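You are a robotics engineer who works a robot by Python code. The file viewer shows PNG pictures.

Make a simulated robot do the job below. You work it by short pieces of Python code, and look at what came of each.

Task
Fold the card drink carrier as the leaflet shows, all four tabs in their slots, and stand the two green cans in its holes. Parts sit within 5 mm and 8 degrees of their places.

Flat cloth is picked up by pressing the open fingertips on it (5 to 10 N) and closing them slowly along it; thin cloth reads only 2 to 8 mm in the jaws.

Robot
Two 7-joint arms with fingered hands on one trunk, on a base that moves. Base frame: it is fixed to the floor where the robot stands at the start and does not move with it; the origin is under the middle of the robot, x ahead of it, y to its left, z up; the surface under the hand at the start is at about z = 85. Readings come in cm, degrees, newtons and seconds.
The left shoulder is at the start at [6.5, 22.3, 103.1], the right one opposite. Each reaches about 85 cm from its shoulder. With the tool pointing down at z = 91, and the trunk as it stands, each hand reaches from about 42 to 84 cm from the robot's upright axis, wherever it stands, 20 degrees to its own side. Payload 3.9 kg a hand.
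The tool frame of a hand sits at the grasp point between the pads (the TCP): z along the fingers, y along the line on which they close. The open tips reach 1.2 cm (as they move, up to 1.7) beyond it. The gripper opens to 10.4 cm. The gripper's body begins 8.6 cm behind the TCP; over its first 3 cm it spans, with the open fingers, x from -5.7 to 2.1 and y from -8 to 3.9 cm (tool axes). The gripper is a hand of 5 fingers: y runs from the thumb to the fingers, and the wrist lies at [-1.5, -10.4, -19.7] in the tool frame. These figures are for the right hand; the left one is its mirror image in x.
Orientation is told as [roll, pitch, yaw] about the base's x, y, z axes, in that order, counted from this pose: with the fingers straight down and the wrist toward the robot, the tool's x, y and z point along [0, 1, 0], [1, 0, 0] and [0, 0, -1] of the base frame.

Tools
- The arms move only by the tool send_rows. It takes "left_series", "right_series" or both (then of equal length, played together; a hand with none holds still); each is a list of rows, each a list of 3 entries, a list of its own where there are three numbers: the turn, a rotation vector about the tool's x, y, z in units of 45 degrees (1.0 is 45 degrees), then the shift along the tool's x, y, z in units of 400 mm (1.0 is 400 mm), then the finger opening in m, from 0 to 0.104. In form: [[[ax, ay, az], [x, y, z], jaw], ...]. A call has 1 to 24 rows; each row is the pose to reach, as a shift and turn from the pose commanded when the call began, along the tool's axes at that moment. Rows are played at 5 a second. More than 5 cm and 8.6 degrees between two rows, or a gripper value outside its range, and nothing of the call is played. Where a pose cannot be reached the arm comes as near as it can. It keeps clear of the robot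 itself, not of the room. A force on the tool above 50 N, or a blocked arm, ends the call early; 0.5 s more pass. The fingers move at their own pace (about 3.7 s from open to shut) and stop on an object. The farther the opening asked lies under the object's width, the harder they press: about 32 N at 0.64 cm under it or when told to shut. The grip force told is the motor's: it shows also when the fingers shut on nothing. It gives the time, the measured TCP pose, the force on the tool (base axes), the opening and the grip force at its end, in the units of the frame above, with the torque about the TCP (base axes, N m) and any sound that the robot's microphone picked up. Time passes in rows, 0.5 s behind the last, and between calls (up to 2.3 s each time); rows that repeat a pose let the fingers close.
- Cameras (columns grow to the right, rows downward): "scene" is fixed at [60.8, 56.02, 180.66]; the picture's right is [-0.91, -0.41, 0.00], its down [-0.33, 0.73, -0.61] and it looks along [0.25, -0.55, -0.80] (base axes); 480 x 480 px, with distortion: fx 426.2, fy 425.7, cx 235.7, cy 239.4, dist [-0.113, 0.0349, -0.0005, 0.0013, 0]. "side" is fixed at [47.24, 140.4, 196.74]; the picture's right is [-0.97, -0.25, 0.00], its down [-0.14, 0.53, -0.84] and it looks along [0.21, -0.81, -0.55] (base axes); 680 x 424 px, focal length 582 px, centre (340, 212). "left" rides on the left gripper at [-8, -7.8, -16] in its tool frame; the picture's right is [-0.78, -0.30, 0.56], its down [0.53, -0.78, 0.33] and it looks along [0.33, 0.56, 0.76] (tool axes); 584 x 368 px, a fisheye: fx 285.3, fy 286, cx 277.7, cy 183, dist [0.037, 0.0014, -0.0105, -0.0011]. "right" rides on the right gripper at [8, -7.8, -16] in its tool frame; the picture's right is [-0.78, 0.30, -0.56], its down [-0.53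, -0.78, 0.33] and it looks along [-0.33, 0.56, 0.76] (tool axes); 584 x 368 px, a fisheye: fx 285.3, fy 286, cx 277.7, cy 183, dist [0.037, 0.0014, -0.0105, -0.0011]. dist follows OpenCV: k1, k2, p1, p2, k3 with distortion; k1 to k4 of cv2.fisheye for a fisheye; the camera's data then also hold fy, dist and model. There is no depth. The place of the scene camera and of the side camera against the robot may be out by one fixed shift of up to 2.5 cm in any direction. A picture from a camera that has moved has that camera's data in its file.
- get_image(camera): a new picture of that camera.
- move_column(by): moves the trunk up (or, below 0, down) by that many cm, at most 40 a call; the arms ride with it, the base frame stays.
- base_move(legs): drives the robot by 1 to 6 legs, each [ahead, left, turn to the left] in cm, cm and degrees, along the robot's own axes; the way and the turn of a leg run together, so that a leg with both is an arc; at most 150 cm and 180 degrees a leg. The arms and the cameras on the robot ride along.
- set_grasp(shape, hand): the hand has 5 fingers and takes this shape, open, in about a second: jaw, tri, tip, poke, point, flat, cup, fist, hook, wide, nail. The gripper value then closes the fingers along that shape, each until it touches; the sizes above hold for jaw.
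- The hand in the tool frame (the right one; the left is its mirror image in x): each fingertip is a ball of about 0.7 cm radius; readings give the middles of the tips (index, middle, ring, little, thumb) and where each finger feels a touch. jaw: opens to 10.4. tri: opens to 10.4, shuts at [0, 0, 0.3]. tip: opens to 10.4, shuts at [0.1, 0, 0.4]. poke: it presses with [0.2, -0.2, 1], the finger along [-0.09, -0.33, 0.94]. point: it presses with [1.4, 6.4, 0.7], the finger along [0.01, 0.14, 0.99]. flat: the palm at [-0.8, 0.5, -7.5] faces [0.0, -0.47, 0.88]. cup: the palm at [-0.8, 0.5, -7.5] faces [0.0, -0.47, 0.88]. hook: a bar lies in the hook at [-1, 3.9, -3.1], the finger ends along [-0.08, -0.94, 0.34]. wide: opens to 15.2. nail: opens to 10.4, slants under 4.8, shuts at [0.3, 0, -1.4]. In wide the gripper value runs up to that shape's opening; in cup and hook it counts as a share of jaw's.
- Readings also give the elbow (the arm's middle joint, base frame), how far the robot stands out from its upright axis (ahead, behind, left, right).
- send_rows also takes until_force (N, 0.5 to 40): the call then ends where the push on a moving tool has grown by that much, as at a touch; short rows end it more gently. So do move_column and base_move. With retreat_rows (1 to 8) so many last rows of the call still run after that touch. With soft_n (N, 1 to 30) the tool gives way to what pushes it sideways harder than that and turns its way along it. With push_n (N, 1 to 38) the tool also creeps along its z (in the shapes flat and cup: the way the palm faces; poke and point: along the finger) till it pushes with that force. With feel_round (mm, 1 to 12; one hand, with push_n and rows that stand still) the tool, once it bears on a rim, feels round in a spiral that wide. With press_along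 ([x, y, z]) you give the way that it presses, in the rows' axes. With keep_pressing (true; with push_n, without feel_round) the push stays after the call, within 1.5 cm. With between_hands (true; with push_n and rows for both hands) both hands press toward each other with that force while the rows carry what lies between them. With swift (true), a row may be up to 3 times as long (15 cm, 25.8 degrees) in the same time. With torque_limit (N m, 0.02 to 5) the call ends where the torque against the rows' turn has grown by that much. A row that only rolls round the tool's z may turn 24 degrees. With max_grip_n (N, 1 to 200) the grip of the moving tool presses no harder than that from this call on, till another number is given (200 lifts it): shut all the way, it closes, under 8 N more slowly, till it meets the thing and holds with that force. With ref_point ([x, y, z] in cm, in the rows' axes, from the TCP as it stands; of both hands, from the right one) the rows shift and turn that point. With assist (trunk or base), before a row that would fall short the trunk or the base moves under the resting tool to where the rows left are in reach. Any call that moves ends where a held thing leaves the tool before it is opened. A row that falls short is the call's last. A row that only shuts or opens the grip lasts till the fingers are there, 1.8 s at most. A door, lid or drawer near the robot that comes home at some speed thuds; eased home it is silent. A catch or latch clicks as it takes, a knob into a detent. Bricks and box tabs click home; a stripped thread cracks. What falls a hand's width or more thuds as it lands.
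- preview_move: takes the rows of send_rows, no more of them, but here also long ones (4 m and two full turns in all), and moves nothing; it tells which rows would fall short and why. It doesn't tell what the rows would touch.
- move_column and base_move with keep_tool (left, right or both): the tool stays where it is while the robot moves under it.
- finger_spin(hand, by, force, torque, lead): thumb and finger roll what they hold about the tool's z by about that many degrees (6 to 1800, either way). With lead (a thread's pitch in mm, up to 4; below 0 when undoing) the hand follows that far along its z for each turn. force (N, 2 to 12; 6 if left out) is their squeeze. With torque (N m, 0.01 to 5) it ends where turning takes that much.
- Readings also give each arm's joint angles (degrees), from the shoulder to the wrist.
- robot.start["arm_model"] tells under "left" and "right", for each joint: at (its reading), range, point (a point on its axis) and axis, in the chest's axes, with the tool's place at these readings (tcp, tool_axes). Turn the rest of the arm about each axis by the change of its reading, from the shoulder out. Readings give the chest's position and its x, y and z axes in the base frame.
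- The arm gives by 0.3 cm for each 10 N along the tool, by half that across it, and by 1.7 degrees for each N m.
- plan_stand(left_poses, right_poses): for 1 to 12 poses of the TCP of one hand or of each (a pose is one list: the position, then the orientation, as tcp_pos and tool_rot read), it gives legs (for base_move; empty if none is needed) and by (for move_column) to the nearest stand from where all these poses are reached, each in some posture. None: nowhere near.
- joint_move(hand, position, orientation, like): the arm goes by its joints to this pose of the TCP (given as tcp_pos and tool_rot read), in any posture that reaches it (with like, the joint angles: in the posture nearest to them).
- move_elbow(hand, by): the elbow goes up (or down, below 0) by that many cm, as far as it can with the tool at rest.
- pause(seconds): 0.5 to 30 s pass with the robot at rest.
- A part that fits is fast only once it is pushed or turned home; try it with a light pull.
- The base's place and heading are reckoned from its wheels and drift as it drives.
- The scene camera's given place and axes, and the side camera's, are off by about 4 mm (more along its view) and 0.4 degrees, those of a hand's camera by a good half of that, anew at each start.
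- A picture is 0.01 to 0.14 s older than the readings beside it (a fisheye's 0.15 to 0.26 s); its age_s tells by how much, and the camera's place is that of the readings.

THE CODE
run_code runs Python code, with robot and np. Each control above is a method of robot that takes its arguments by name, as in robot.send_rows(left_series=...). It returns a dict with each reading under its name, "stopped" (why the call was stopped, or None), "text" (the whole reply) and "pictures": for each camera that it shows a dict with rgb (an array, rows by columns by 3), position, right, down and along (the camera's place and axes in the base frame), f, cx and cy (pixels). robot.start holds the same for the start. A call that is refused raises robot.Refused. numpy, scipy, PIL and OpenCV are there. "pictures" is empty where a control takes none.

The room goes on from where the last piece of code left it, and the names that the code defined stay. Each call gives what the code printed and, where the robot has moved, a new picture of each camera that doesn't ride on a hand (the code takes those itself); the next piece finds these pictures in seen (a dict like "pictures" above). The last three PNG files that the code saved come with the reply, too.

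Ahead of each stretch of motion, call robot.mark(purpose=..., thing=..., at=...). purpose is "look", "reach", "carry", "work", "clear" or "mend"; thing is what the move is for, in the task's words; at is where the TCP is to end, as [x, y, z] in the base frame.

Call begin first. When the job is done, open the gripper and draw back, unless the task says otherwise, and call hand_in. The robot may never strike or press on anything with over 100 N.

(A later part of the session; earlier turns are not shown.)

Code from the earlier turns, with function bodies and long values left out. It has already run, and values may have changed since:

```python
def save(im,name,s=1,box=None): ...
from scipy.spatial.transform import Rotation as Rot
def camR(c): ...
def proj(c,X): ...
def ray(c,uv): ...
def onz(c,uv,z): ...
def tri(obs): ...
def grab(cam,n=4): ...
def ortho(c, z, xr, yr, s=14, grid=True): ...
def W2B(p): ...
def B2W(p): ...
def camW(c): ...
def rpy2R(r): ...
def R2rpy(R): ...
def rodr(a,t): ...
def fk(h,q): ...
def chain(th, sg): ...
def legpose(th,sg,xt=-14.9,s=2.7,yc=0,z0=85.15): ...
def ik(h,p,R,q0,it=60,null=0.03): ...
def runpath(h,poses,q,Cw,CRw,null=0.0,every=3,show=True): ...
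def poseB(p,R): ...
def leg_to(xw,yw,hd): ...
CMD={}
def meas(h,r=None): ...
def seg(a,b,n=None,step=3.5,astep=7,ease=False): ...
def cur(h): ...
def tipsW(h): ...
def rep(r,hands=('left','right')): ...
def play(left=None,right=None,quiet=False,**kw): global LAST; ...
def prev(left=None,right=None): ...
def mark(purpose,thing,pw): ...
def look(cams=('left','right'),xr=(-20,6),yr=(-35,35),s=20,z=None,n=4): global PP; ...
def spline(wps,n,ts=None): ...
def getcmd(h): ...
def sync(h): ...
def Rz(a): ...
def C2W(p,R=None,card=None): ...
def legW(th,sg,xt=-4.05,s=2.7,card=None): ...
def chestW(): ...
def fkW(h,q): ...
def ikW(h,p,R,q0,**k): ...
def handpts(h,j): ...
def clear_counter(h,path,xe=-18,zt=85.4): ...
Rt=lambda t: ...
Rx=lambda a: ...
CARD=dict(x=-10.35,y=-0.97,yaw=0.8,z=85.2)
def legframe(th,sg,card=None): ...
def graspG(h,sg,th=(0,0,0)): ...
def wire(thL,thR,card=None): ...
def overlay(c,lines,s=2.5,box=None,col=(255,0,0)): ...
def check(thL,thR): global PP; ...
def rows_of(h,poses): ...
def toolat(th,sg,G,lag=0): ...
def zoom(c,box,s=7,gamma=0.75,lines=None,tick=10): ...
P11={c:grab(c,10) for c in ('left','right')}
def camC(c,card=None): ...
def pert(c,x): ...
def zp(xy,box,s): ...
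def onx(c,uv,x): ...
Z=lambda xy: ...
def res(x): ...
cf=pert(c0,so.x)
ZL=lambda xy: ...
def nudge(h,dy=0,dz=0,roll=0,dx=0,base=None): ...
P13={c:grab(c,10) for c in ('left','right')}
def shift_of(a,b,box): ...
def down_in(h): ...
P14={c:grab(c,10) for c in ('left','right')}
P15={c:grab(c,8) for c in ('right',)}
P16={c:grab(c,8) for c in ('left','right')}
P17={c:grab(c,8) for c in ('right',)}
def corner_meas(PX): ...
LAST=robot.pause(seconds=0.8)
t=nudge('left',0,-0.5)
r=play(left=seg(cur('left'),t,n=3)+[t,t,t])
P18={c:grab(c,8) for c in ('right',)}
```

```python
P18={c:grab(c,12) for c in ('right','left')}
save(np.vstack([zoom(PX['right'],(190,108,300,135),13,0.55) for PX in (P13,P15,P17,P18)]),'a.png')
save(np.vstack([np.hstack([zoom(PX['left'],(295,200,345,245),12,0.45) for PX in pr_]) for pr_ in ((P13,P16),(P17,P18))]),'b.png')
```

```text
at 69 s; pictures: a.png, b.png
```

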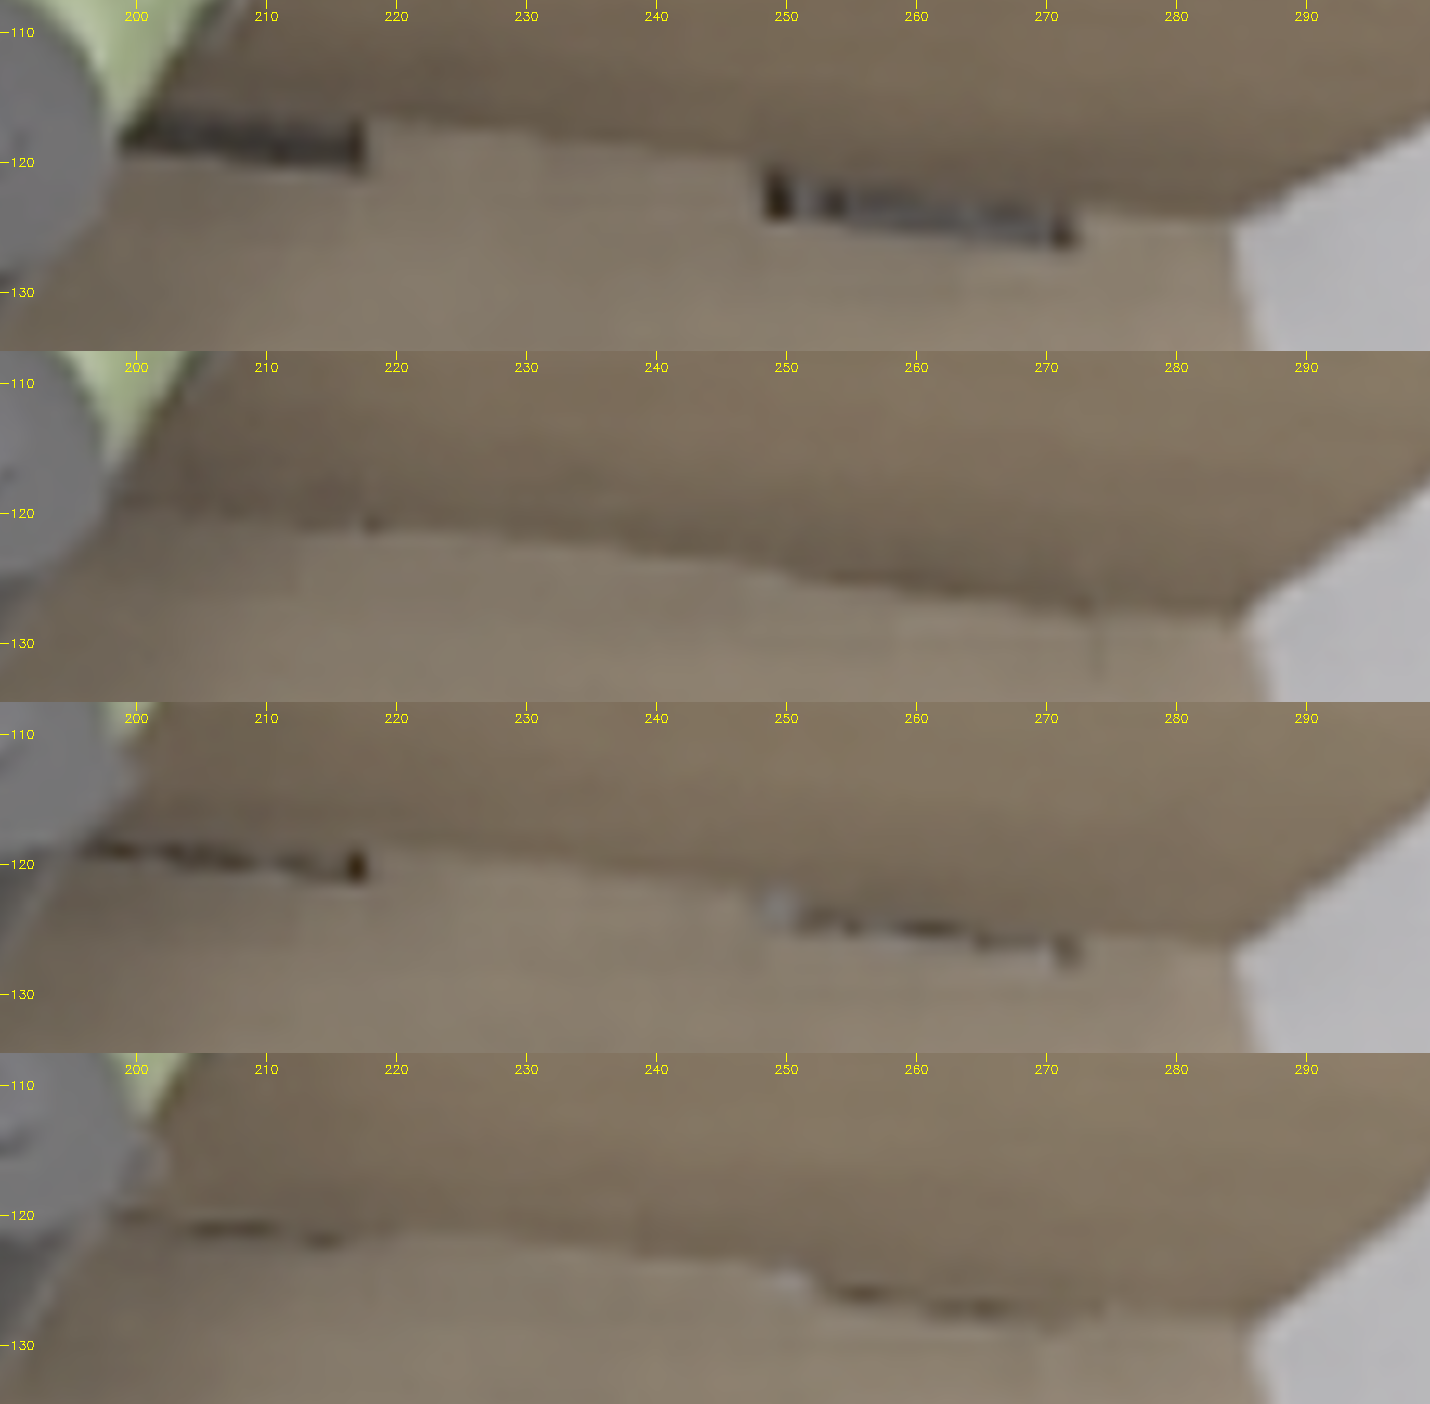

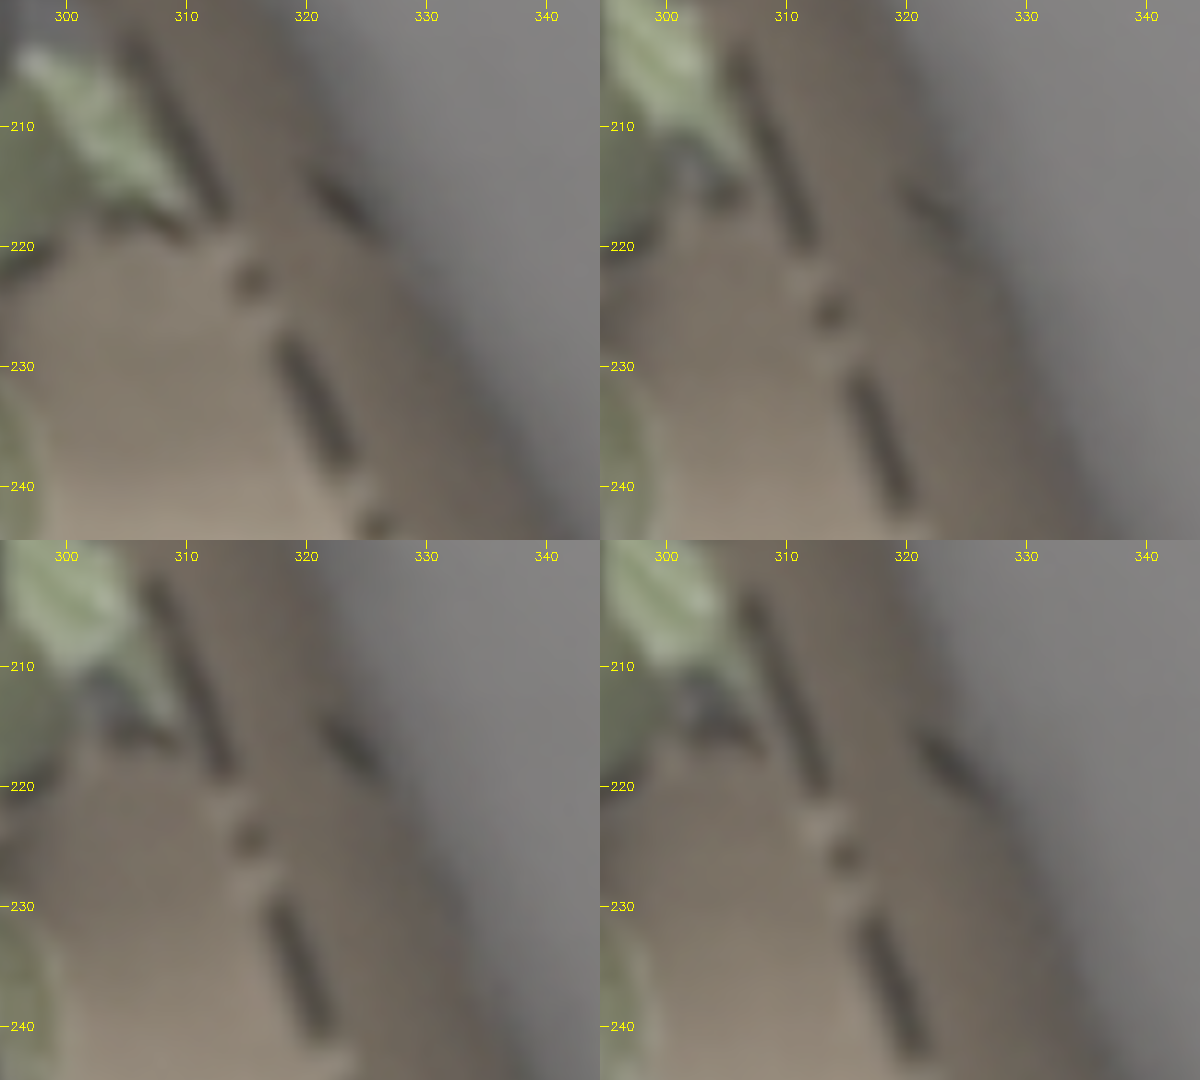

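```python
mark('work','left tabs into their slots',CMD['left'][0])
z0=CMD['left'][0][2]
a=nudge('left',0.03,87.9-z0); b=nudge('left',0.1,88.2-z0,0.5); c_=nudge('left',0.1,87.3-z0,0.5)
r=play(left=[a,b]+seg(b,c_,n=6)+[c_])
P19={c:grab(c,10) for c in ('right','left')}; print(*corner_meas(P19))
save(np.vstack([zoom(PX['right'],(190,108,300,135),13,0.55) for PX in (P15,P18,P19)]),'a.png')
```

```text
t 71.0 stopped: None
left pW [-14.72   0.74  87.5 ] rpyW [ 91.3  -0.6 -93.3] dcmd [ 0.02 -0.1   0.2 ] drot [-0.2 -0.1 -0.1] F [ 1.12 -1.65  2.  ] M [-0.01  0.03 -0.06] open 0.54 grip 19.7 q [52.3, 37.0, -88.2, 106.6, -59.4, -35.1, 23.3]
right pW [-9.25 -8.58 86.47] rpyW [ 0.1  0.3 55. ] dcmd [0.22 0.35 0.62] drot [ 0.6 -0.3  0. ] F [-0.2   0.47 11.4 ] M [ 0.26 -0.01  0.01] open 3.5 grip 0.0 q [66.5, 28.7, -59.2, 80.0, 71.5, -65.3, -13.5]
  > left_touch: [[-0.87, 0.24, 0.28], [1.06, 0.33, 0.18], -, -, [-0.11, 0.01, 0.09]]
  > right_still pressing with: 10
  > right_touch: [[1.22, 2.51, 1.17], -, -, -, [0.38, -2.93, 1.22]]
  > left joints allow a turn about the tool's z of: [180.0, -170.0]
  > heard: click, click
[-0.18 -0.1 ] [5.   1.51 5.  ]
at 71 s; pictures: scene, side, a.png
```

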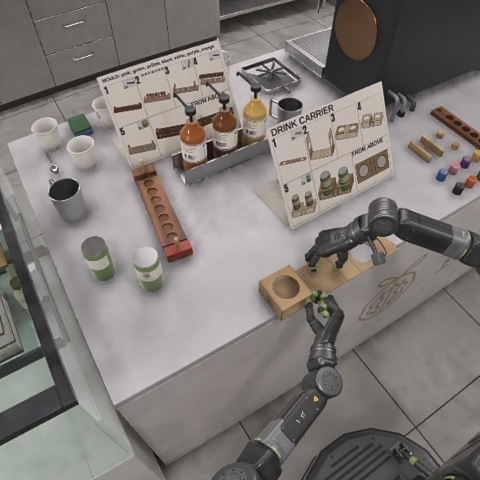

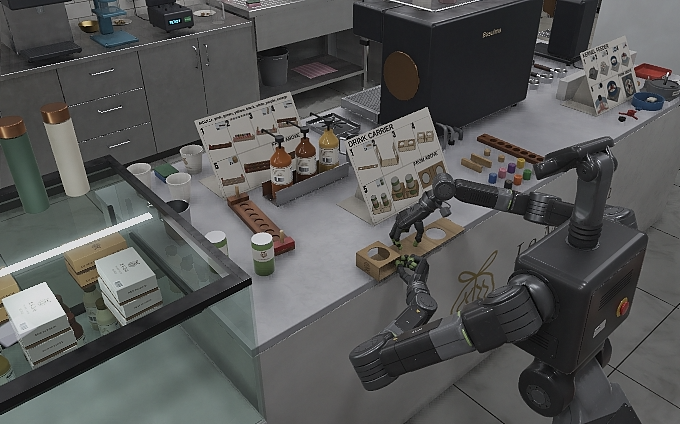

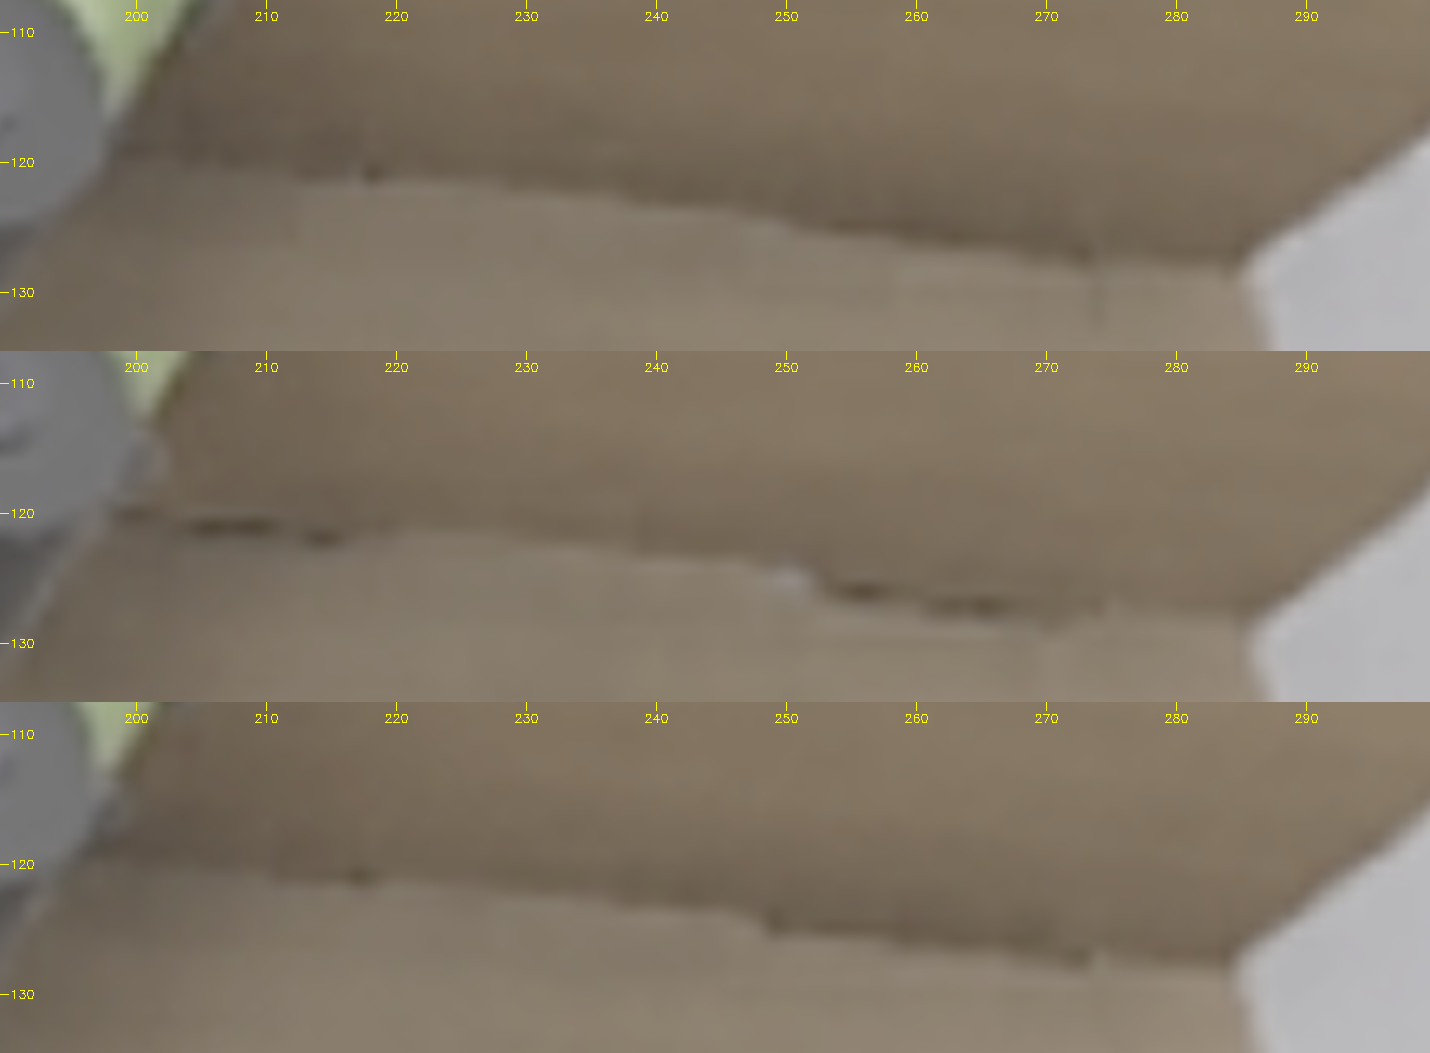

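```python
c=cur('left'); mark('clear','left wing of the card drink carrier',c[0]+[-3,0,0.2])
pl=[(c[0],c[1],j) for j in (0.010,0.016,0.02,0.02)]+[(c[0]+[-0.4,0,0.1],c[1],0.02),(c[0]+[-1.5,0,0.2],c[1],0.02),(c[0]+[-3,0,0.3],c[1],0.02)]
r=play(left=pl)
P20={c:grab(c,10) for c in ('right','left')}
save(np.vstack([zoom(PX['right'],(190,108,300,135),13,0.55) for PX in (P18,P19,P20)]),'a.png')
save(zoom(P20['right'],(150,0,350,175),7),'b.png')
save(P20['left']['rgb'],'c.png',2.2)
print(*corner_meas(P20))
```

```text
t 73.5 stopped: None
left pW [-17.87   0.83  87.55] rpyW [ 91.3  -0.6 -93.3] dcmd [-0.13 -0.02 -0.05] drot [-0.2 -0.1 -0.1] F [ 0.64 -0.05  0.2 ] M [-0.02  0.01  0.01] open 1.98 grip 0.0 q [51.4, 38.7, -90.5, 112.3, -58.1, -39.2, 19.6]
right pW [-9.31 -8.73 86.48] rpyW [-0.2  0.4 55.1] dcmd [0.16 0.2  0.63] drot [ 0.4 -0.5  0.1] F [0.94 0.04 9.9 ] M [ 0.14 -0.03 -0.05] open 3.56 grip 0.1 q [66.6, 28.8, -59.2, 80.3, 71.3, -65.4, -13.3]
  > right_still pressing with: 10
  > right_touch: [[1.23, 2.58, 1.19], [-1.18, 2.27, 1.12], -, -, [0.36, -2.87, 1.26]]
  > left joints allow a turn about the tool's z of: [170.0, -180.0]
[ 0.89 -0.23] [5.   1.56 4.96]
at 74 s; pictures: scene, side, a.png, b.png, c.png
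```

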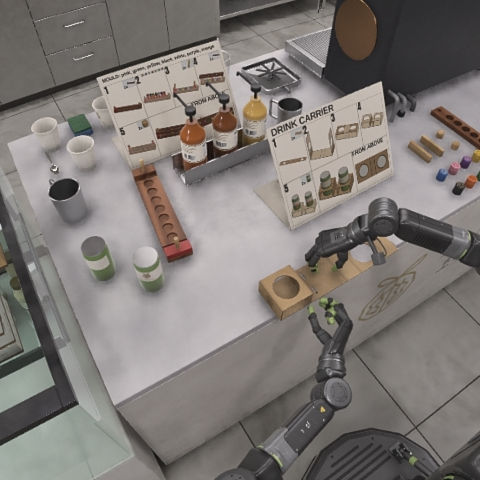

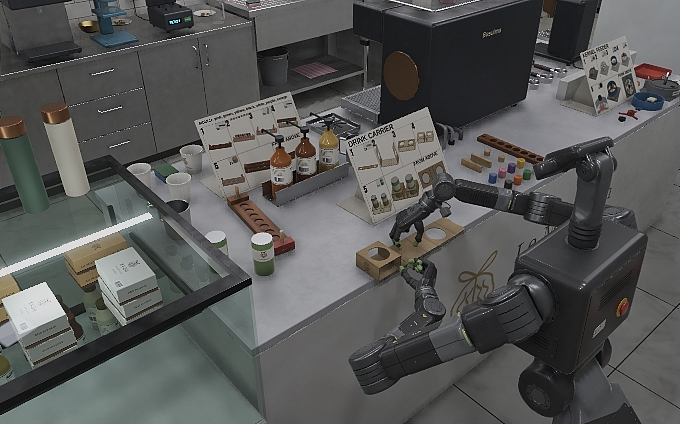

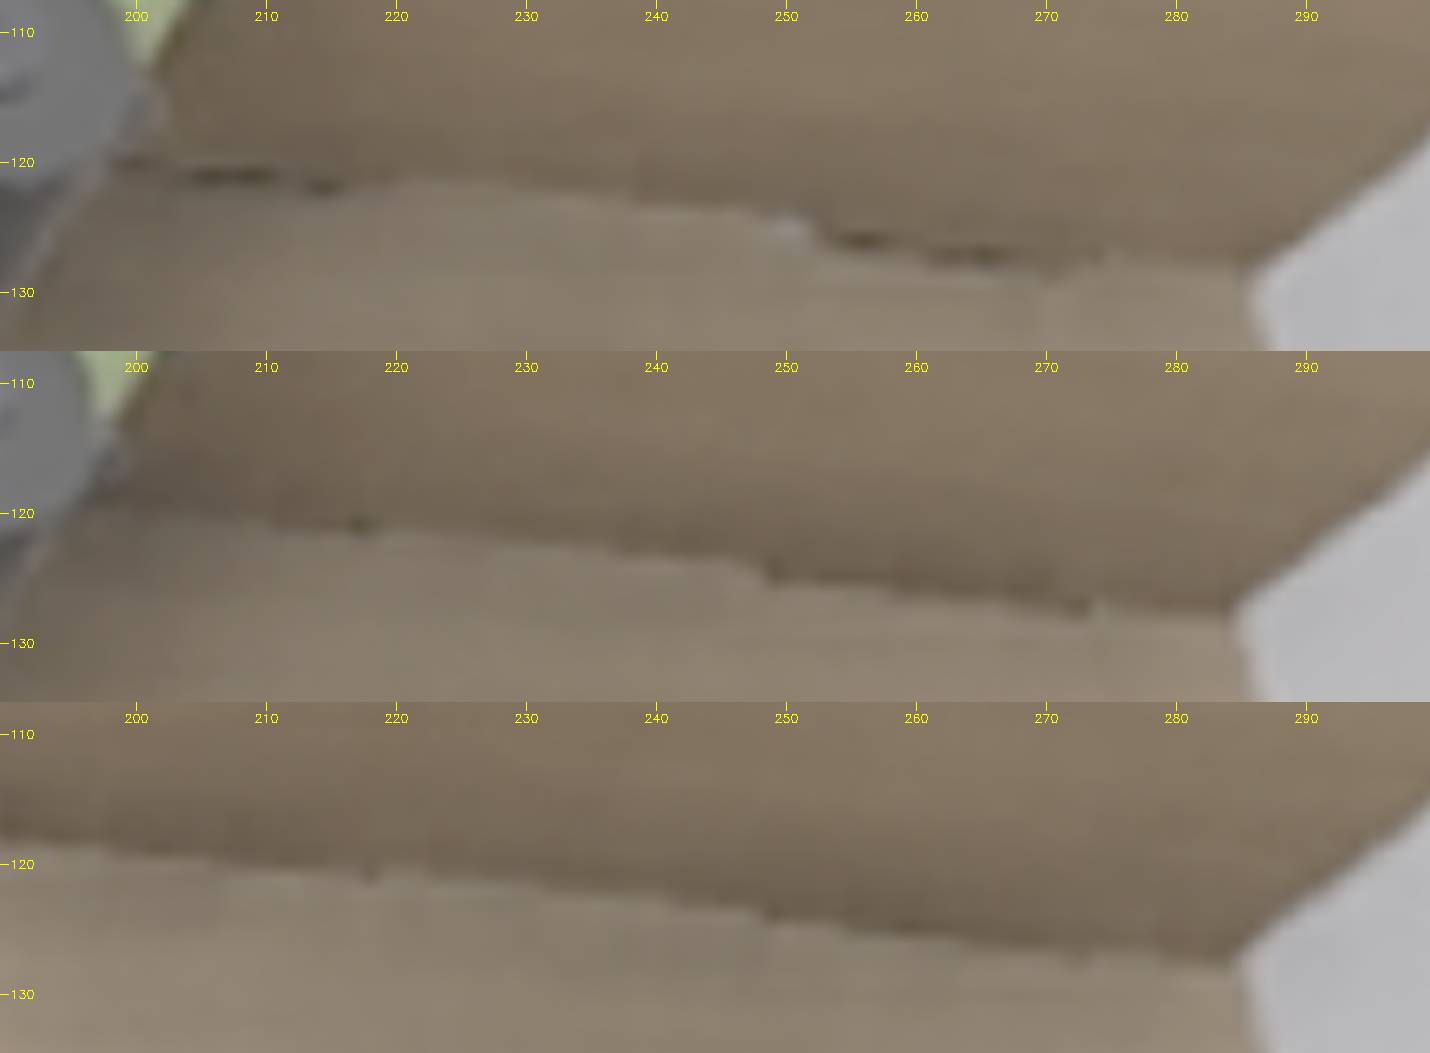

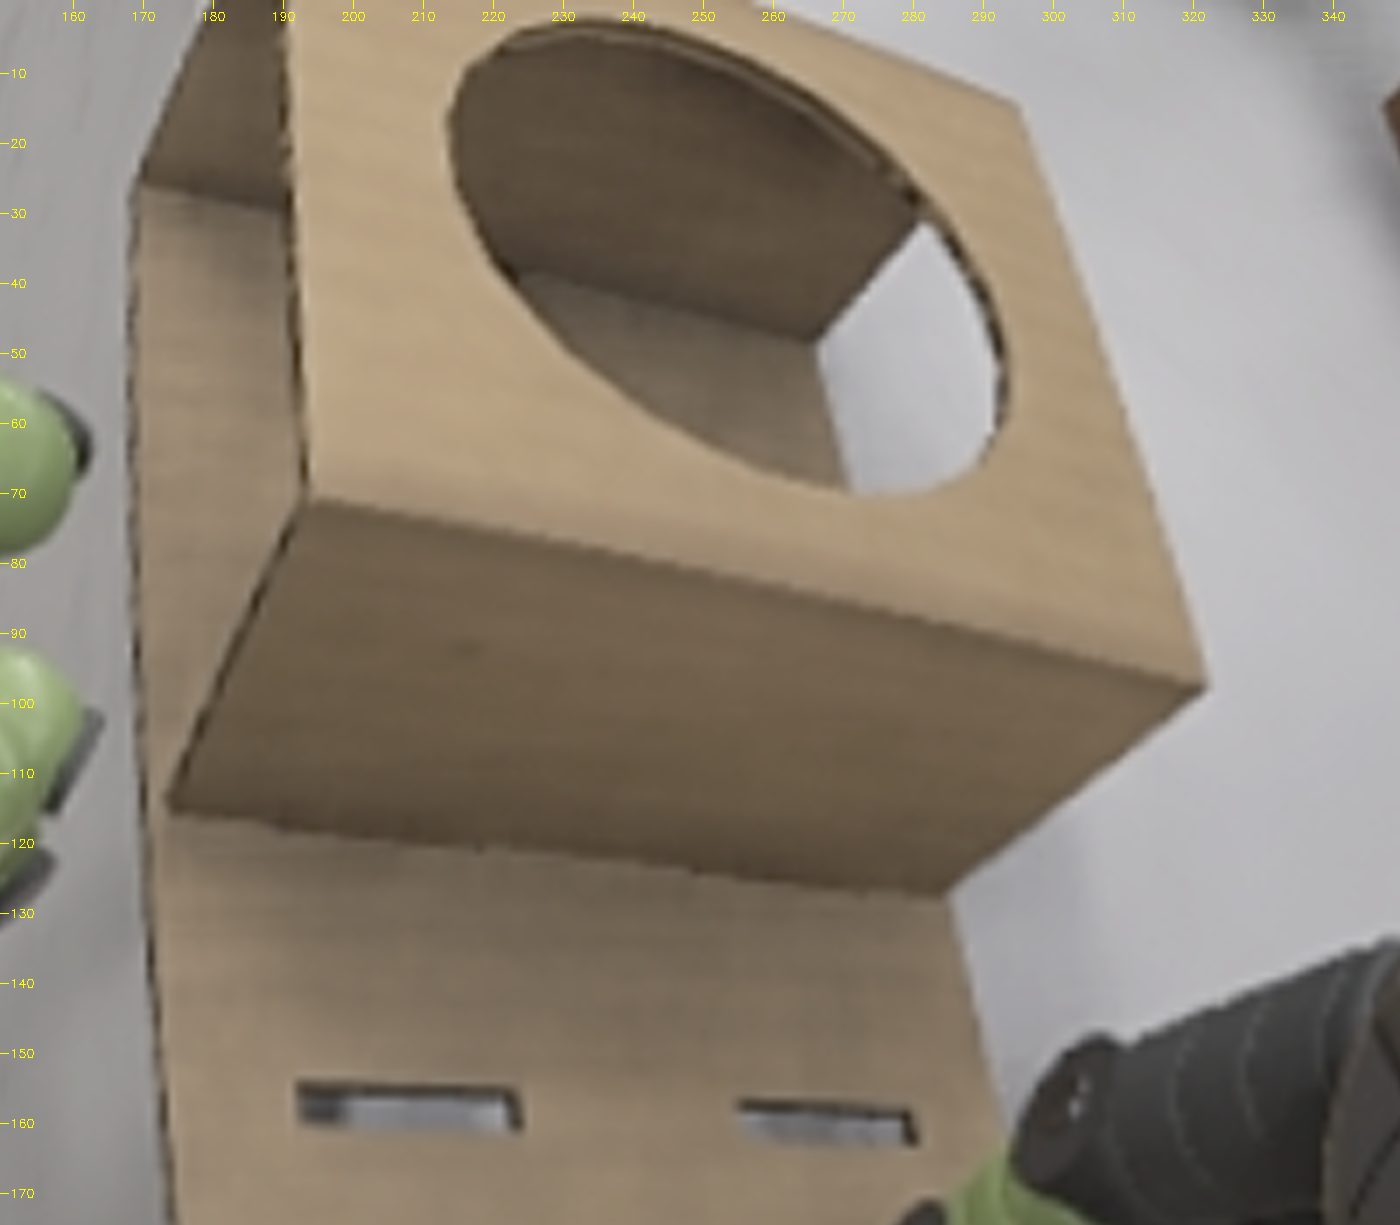

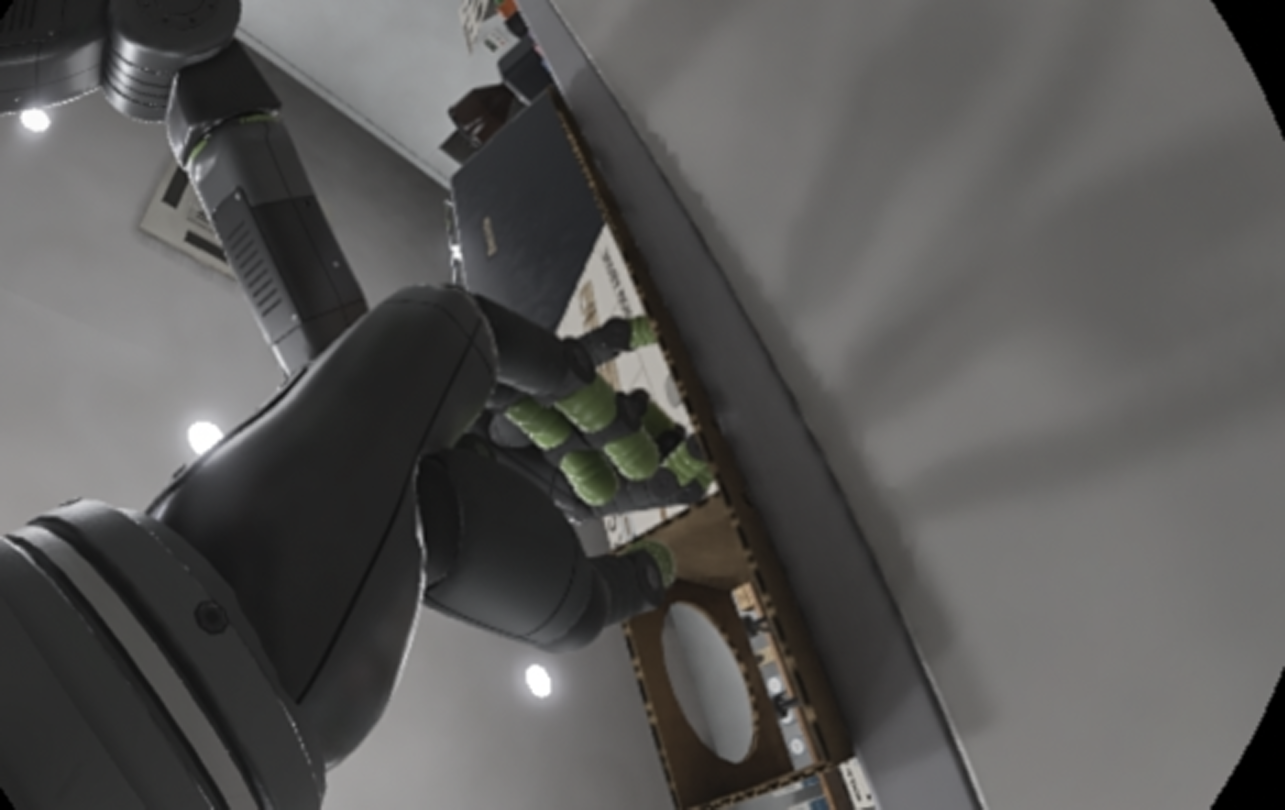

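```python
L1,L2,L3,C1=5.02,9.2,4.88,10.83
def toC(X): return (np.asarray(X)-[CARD['x'],CARD['y'],CARD['z']])@Rz(CARD['yaw'])
def boxdist(X,lo,hi): return np.linalg.norm(np.maximum(np.maximum(np.array(lo)-X,X-np.array(hi)),0),axis=-1)
def clear_box(h,path,lo,hi):
    out=[]
    for p,R,j in path:
        H=handpts(h,j); out.append((boxdist(toC(H[:,:3]@R.T+p),lo,hi)-H[:,3]).min())
    return np.array(out)
def hands_gap(pl,pr):
    out=[]
    for a,b in zip(pl,pr):
        A=handpts('left',a[2]);B=handpts('right',b[2]); XA=A[:,:3]@a[1].T+a[0]; XB=B[:,:3]@b[1].T+b[0]
        out.append((np.linalg.norm(XA[:,None]-XB[None],axis=2)-B[:,3]-A[:,3:4]).min())
    return np.array(out)
def maxstep(h,path):
    q=[cur(h)]+list(path)
    return round(max(np.linalg.norm(np.asarray(a[0])-b[0]) for a,b in zip(q[:-1],q[1:])),2),round(max(np.degrees(Rot.from_matrix(a[1].T@b[1]).magnitude()) for a,b in zip(q[:-1],q[1:])),2)
def slerpR(A,B,t): return A@Rot.from_rotvec(Rot.from_matrix(A.T@B).as_rotvec()*t).as_matrix()
sync('right'); sync('left')
Rhl=rpy2R([0,0,-40])
c=cur('left')
pl=spline([c,([-19,3,92],slerpR(c[1],Rhl,.3),0.03),([-15,5,95],slerpR(c[1],Rhl,.68),0.035),([-9.2,5.3,93.5],Rhl,0.035)],18,[0,.3,.68,1])
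Rpr=rpy2R([0,0,-3])@Rx(3); c=cur('right')
prr=spline([c,([c[0][0],c[0][1],87.8],c[1],0.04),([-9.6,-10,88.4],slerpR(c[1],Rpr,.55),0.085),([-9.9,-11,87.1],Rpr,0.104)],18,[0,3,10,18])
print(clear_box('left',pl,[-5,1.5,0],[5,11,5.1]),hands_gap(pl,prr),maxstep('left',pl),maxstep('right',prr))
pr=prev(left=pl,right=prr)
if 'every row is in reach' in pr:
    mark('reach','far edge of the card drink carrier',[-9.9,-11,86.5])
    play(left=pl,right=prr); print(tipsW('right'))
    P21=look(cams=('left','right','scene'),xr=(-24,0))
```

```text
[1.61 1.92 2.1  2.4  2.5  2.63 2.67 2.72 2.85 3.09 3.24 3.2  3.13 3.07 2.94 2.73 2.42 2.  ] [9.25 9.58 9.79 8.58 7.53 6.65 5.9  5.35 4.85 3.61 2.73 2.17 1.97 2.2  2.84 3.81 5.   4.9 ] (np.float64(1.28), np.float64(5.69)) (np.float64(0.83), np.float64(4.56))
PREVIEW every row is in reach
left fingertips at the last pose, as now bent (base frame): [[70.9, -1.5, 93.1], [72.6, -1.1, 93.1], [73.6, 1.7, 99.1], [74.7, 2.1, 99.7], [70.9, 2.1, 93.2]]
right fingertips at the last pose, as now bent (base frame): [[64.1, -13.5, 86.6], [63.1, -14.9, 86.6], [59.8, -14.5, 92.7], [59.1, -15.3, 93.3], [59.6, -11.2, 86.9]]
t 78.3 stopped: None
left pW [-9.08  5.32 93.43] rpyW [  0.    0.1 -39.9] dcmd [ 0.12  0.02 -0.07] drot [0.1 0.1 0.1] F [-1.03  0.27  0.2 ] M [ 0.01  0.01 -0.03] open 3.37 grip 0.1 q [77.3, 27.7, -66.2, 86.2, 65.5, -68.4, 13.6]
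right pW [ -9.95 -10.99  87.08] rpyW [ 0.1  3.  -3. ] dcmd [-0.05  0.01 -0.02] drot [ 0.1 -0.  -0. ] F [ 0.05  0.28 -0.2 ] M [0.02 0.02 0.05] open 10.11 grip 0.1 q [65.2, 26.5, -61.3, 93.2, 35.4, -86.7, 57.1]
  > left joints allow a turn about the tool's z of: [80.0, -150.0]
  > right joints allow a turn about the tool's z of: [110.0, -120.0]
[[ -4.27 -10.49  86.49]
 [ -4.12 -12.28  86.4 ]
 [-10.47 -13.45  92.64]
 [-10.55 -14.53  93.33]
 [-16.02 -10.69  87.19]]
at 78 s; pictures: scene, side, a.png, b.png
```

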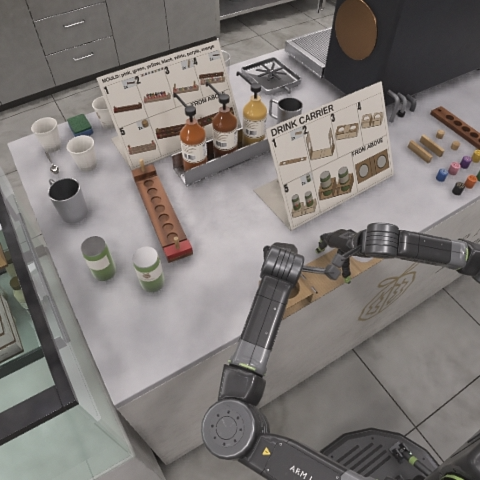

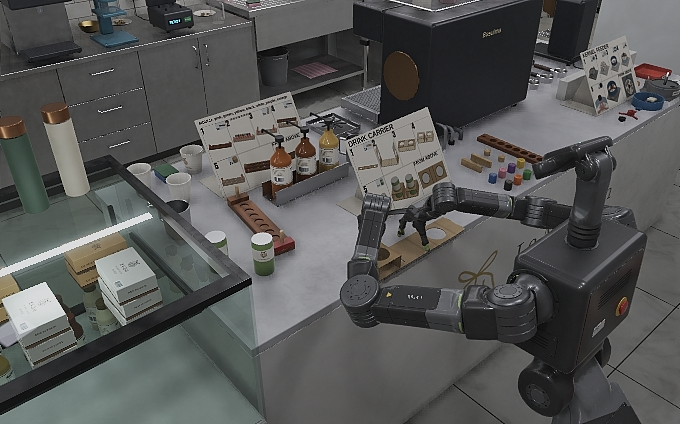

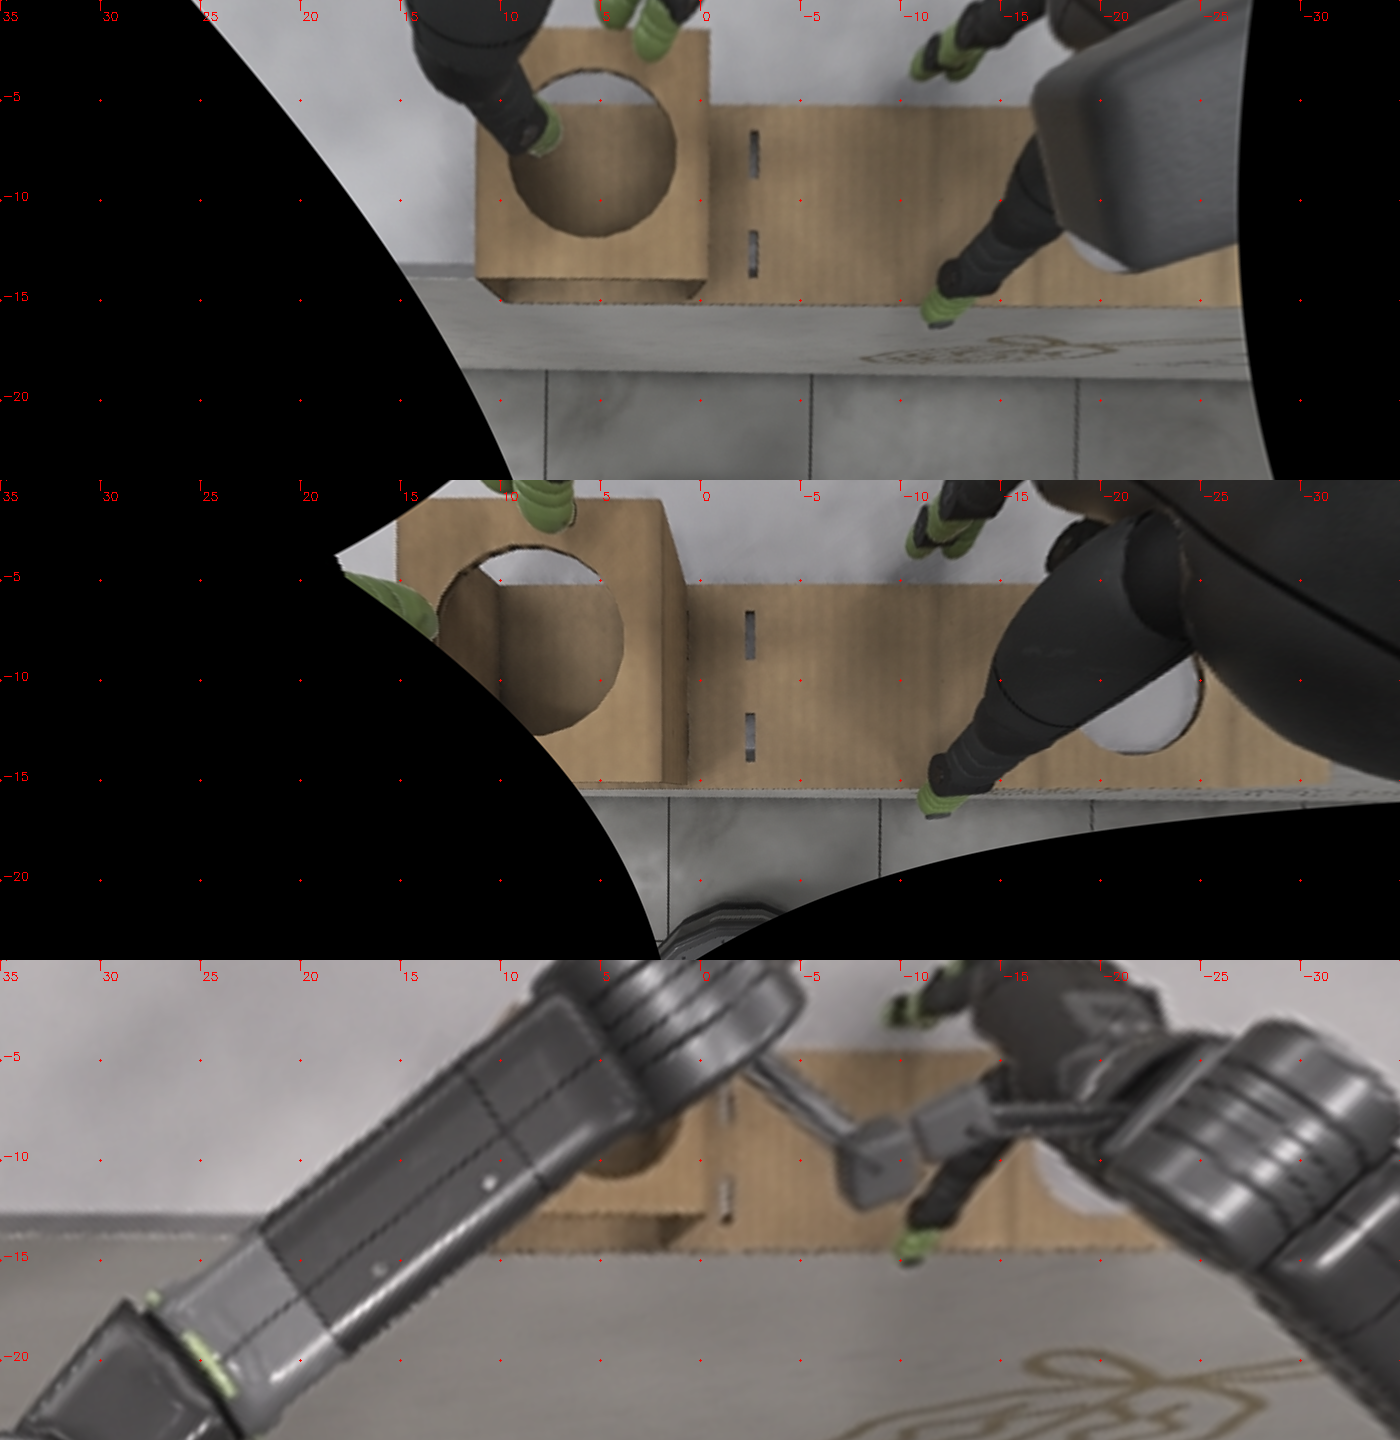

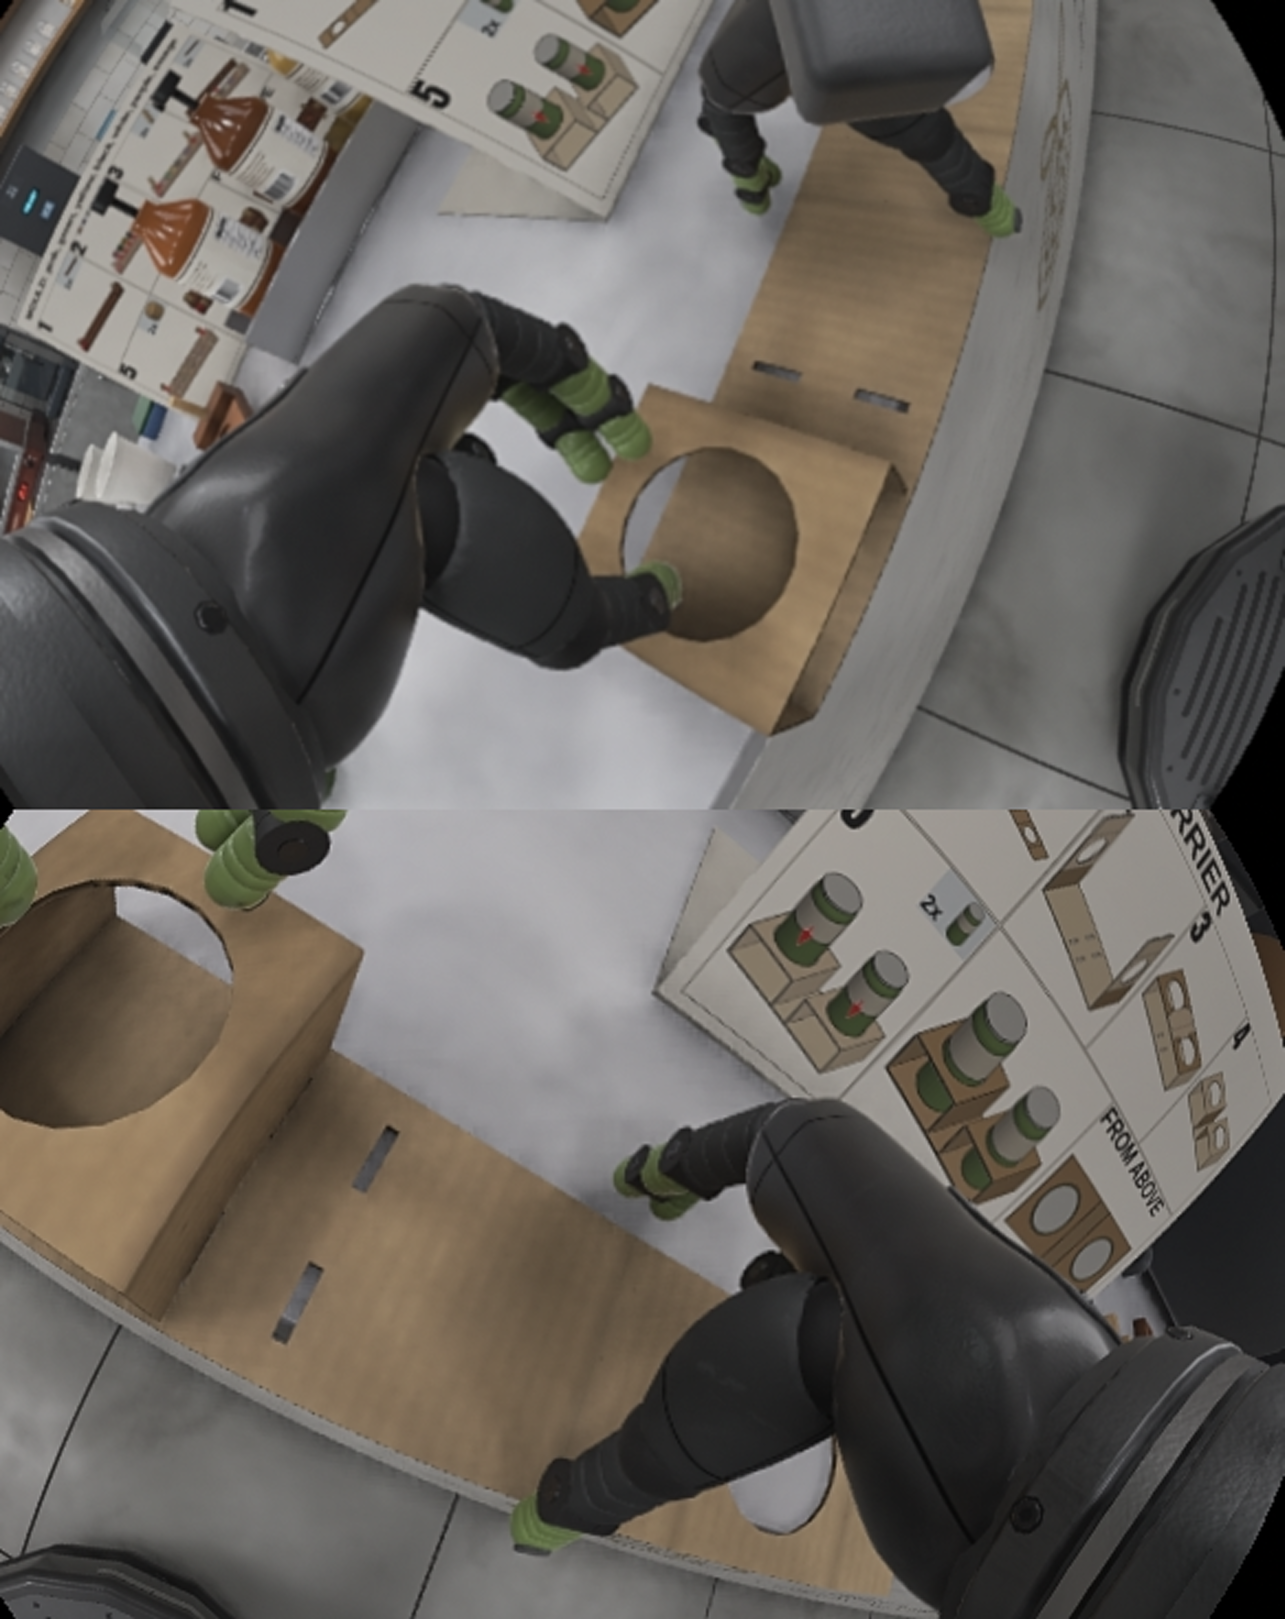

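```python
mark('work','card drink carrier',[-11.1,-11,86.45])
c=cur('right'); a=([-9.9,-11,86.6],Rpr,0.104); b=([-11.15,-11,86.6],Rpr,0.104)
r=play(right=[a])
r=play(right=[a]*2+seg(a,b,n=4),push_n=2,press_along=down_in('right')); print(tipsW('right'))
P22=look(cams=('left','right'),xr=(-24,0))
```

```text
t 79.6 stopped: None
left pW [-9.06  5.33 93.42] rpyW [  0.    0.1 -39.9] dcmd [ 0.14  0.03 -0.08] drot [0.1 0.1 0.1] F [ 0.3   0.45 -0.5 ] M [0.02 0.   0.03] open 3.37 grip 0.2 q [77.3, 27.7, -66.2, 86.2, 65.5, -68.4, 13.5]
right pW [ -9.8  -10.94  86.67] rpyW [ 0.   2.8 -2.8] dcmd [0.1  0.06 0.07] drot [-0.  -0.2  0.2] F [0.52 0.48 0.5 ] M [ 0.01 -0.01  0.01] open 10.11 grip 0.0 q [64.7, 26.5, -61.5, 93.1, 35.0, -86.2, 57.3]
  > right joints allow a turn about the tool's z of: [110.0, -120.0]
t 81.4 stopped: None
left pW [-9.07  5.32 93.42] rpyW [  0.    0.1 -39.9] dcmd [ 0.13  0.02 -0.08] drot [0.1 0.1 0.1] F [0.3  0.45 0.6 ] M [ 0.04  0.05 -0.01] open 3.37 grip 0.0 q [77.3, 27.7, -66.2, 86.1, 65.5, -68.4, 13.5]
right pW [-11.13 -10.95  86.31] rpyW [ 0.   2.7 -2.8] dcmd [0.05 0.1  0.02] drot [ 0.  -0.3  0.2] F [ 1.03 -0.27  3.  ] M [-0.07 -0.16  0.  ] open 10.07 grip 0.1 q [63.5, 27.6, -61.6, 96.3, 34.2, -87.2, 58.7]
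  > right_touch: [[0.82, 5.42, 0.88], [-1.23, 6.24, 1.1], -, -, -]
  > right joints allow a turn about the tool's z of: [120.0, -140.0]
[[ -5.25 -10.47  85.77]
 [ -5.26 -12.14  85.78]
 [-11.67 -13.4   91.88]
 [-11.75 -14.47  92.57]
 [-17.18 -10.6   86.52]]
at 81 s; pictures: scene, side, a.png, b.png
```

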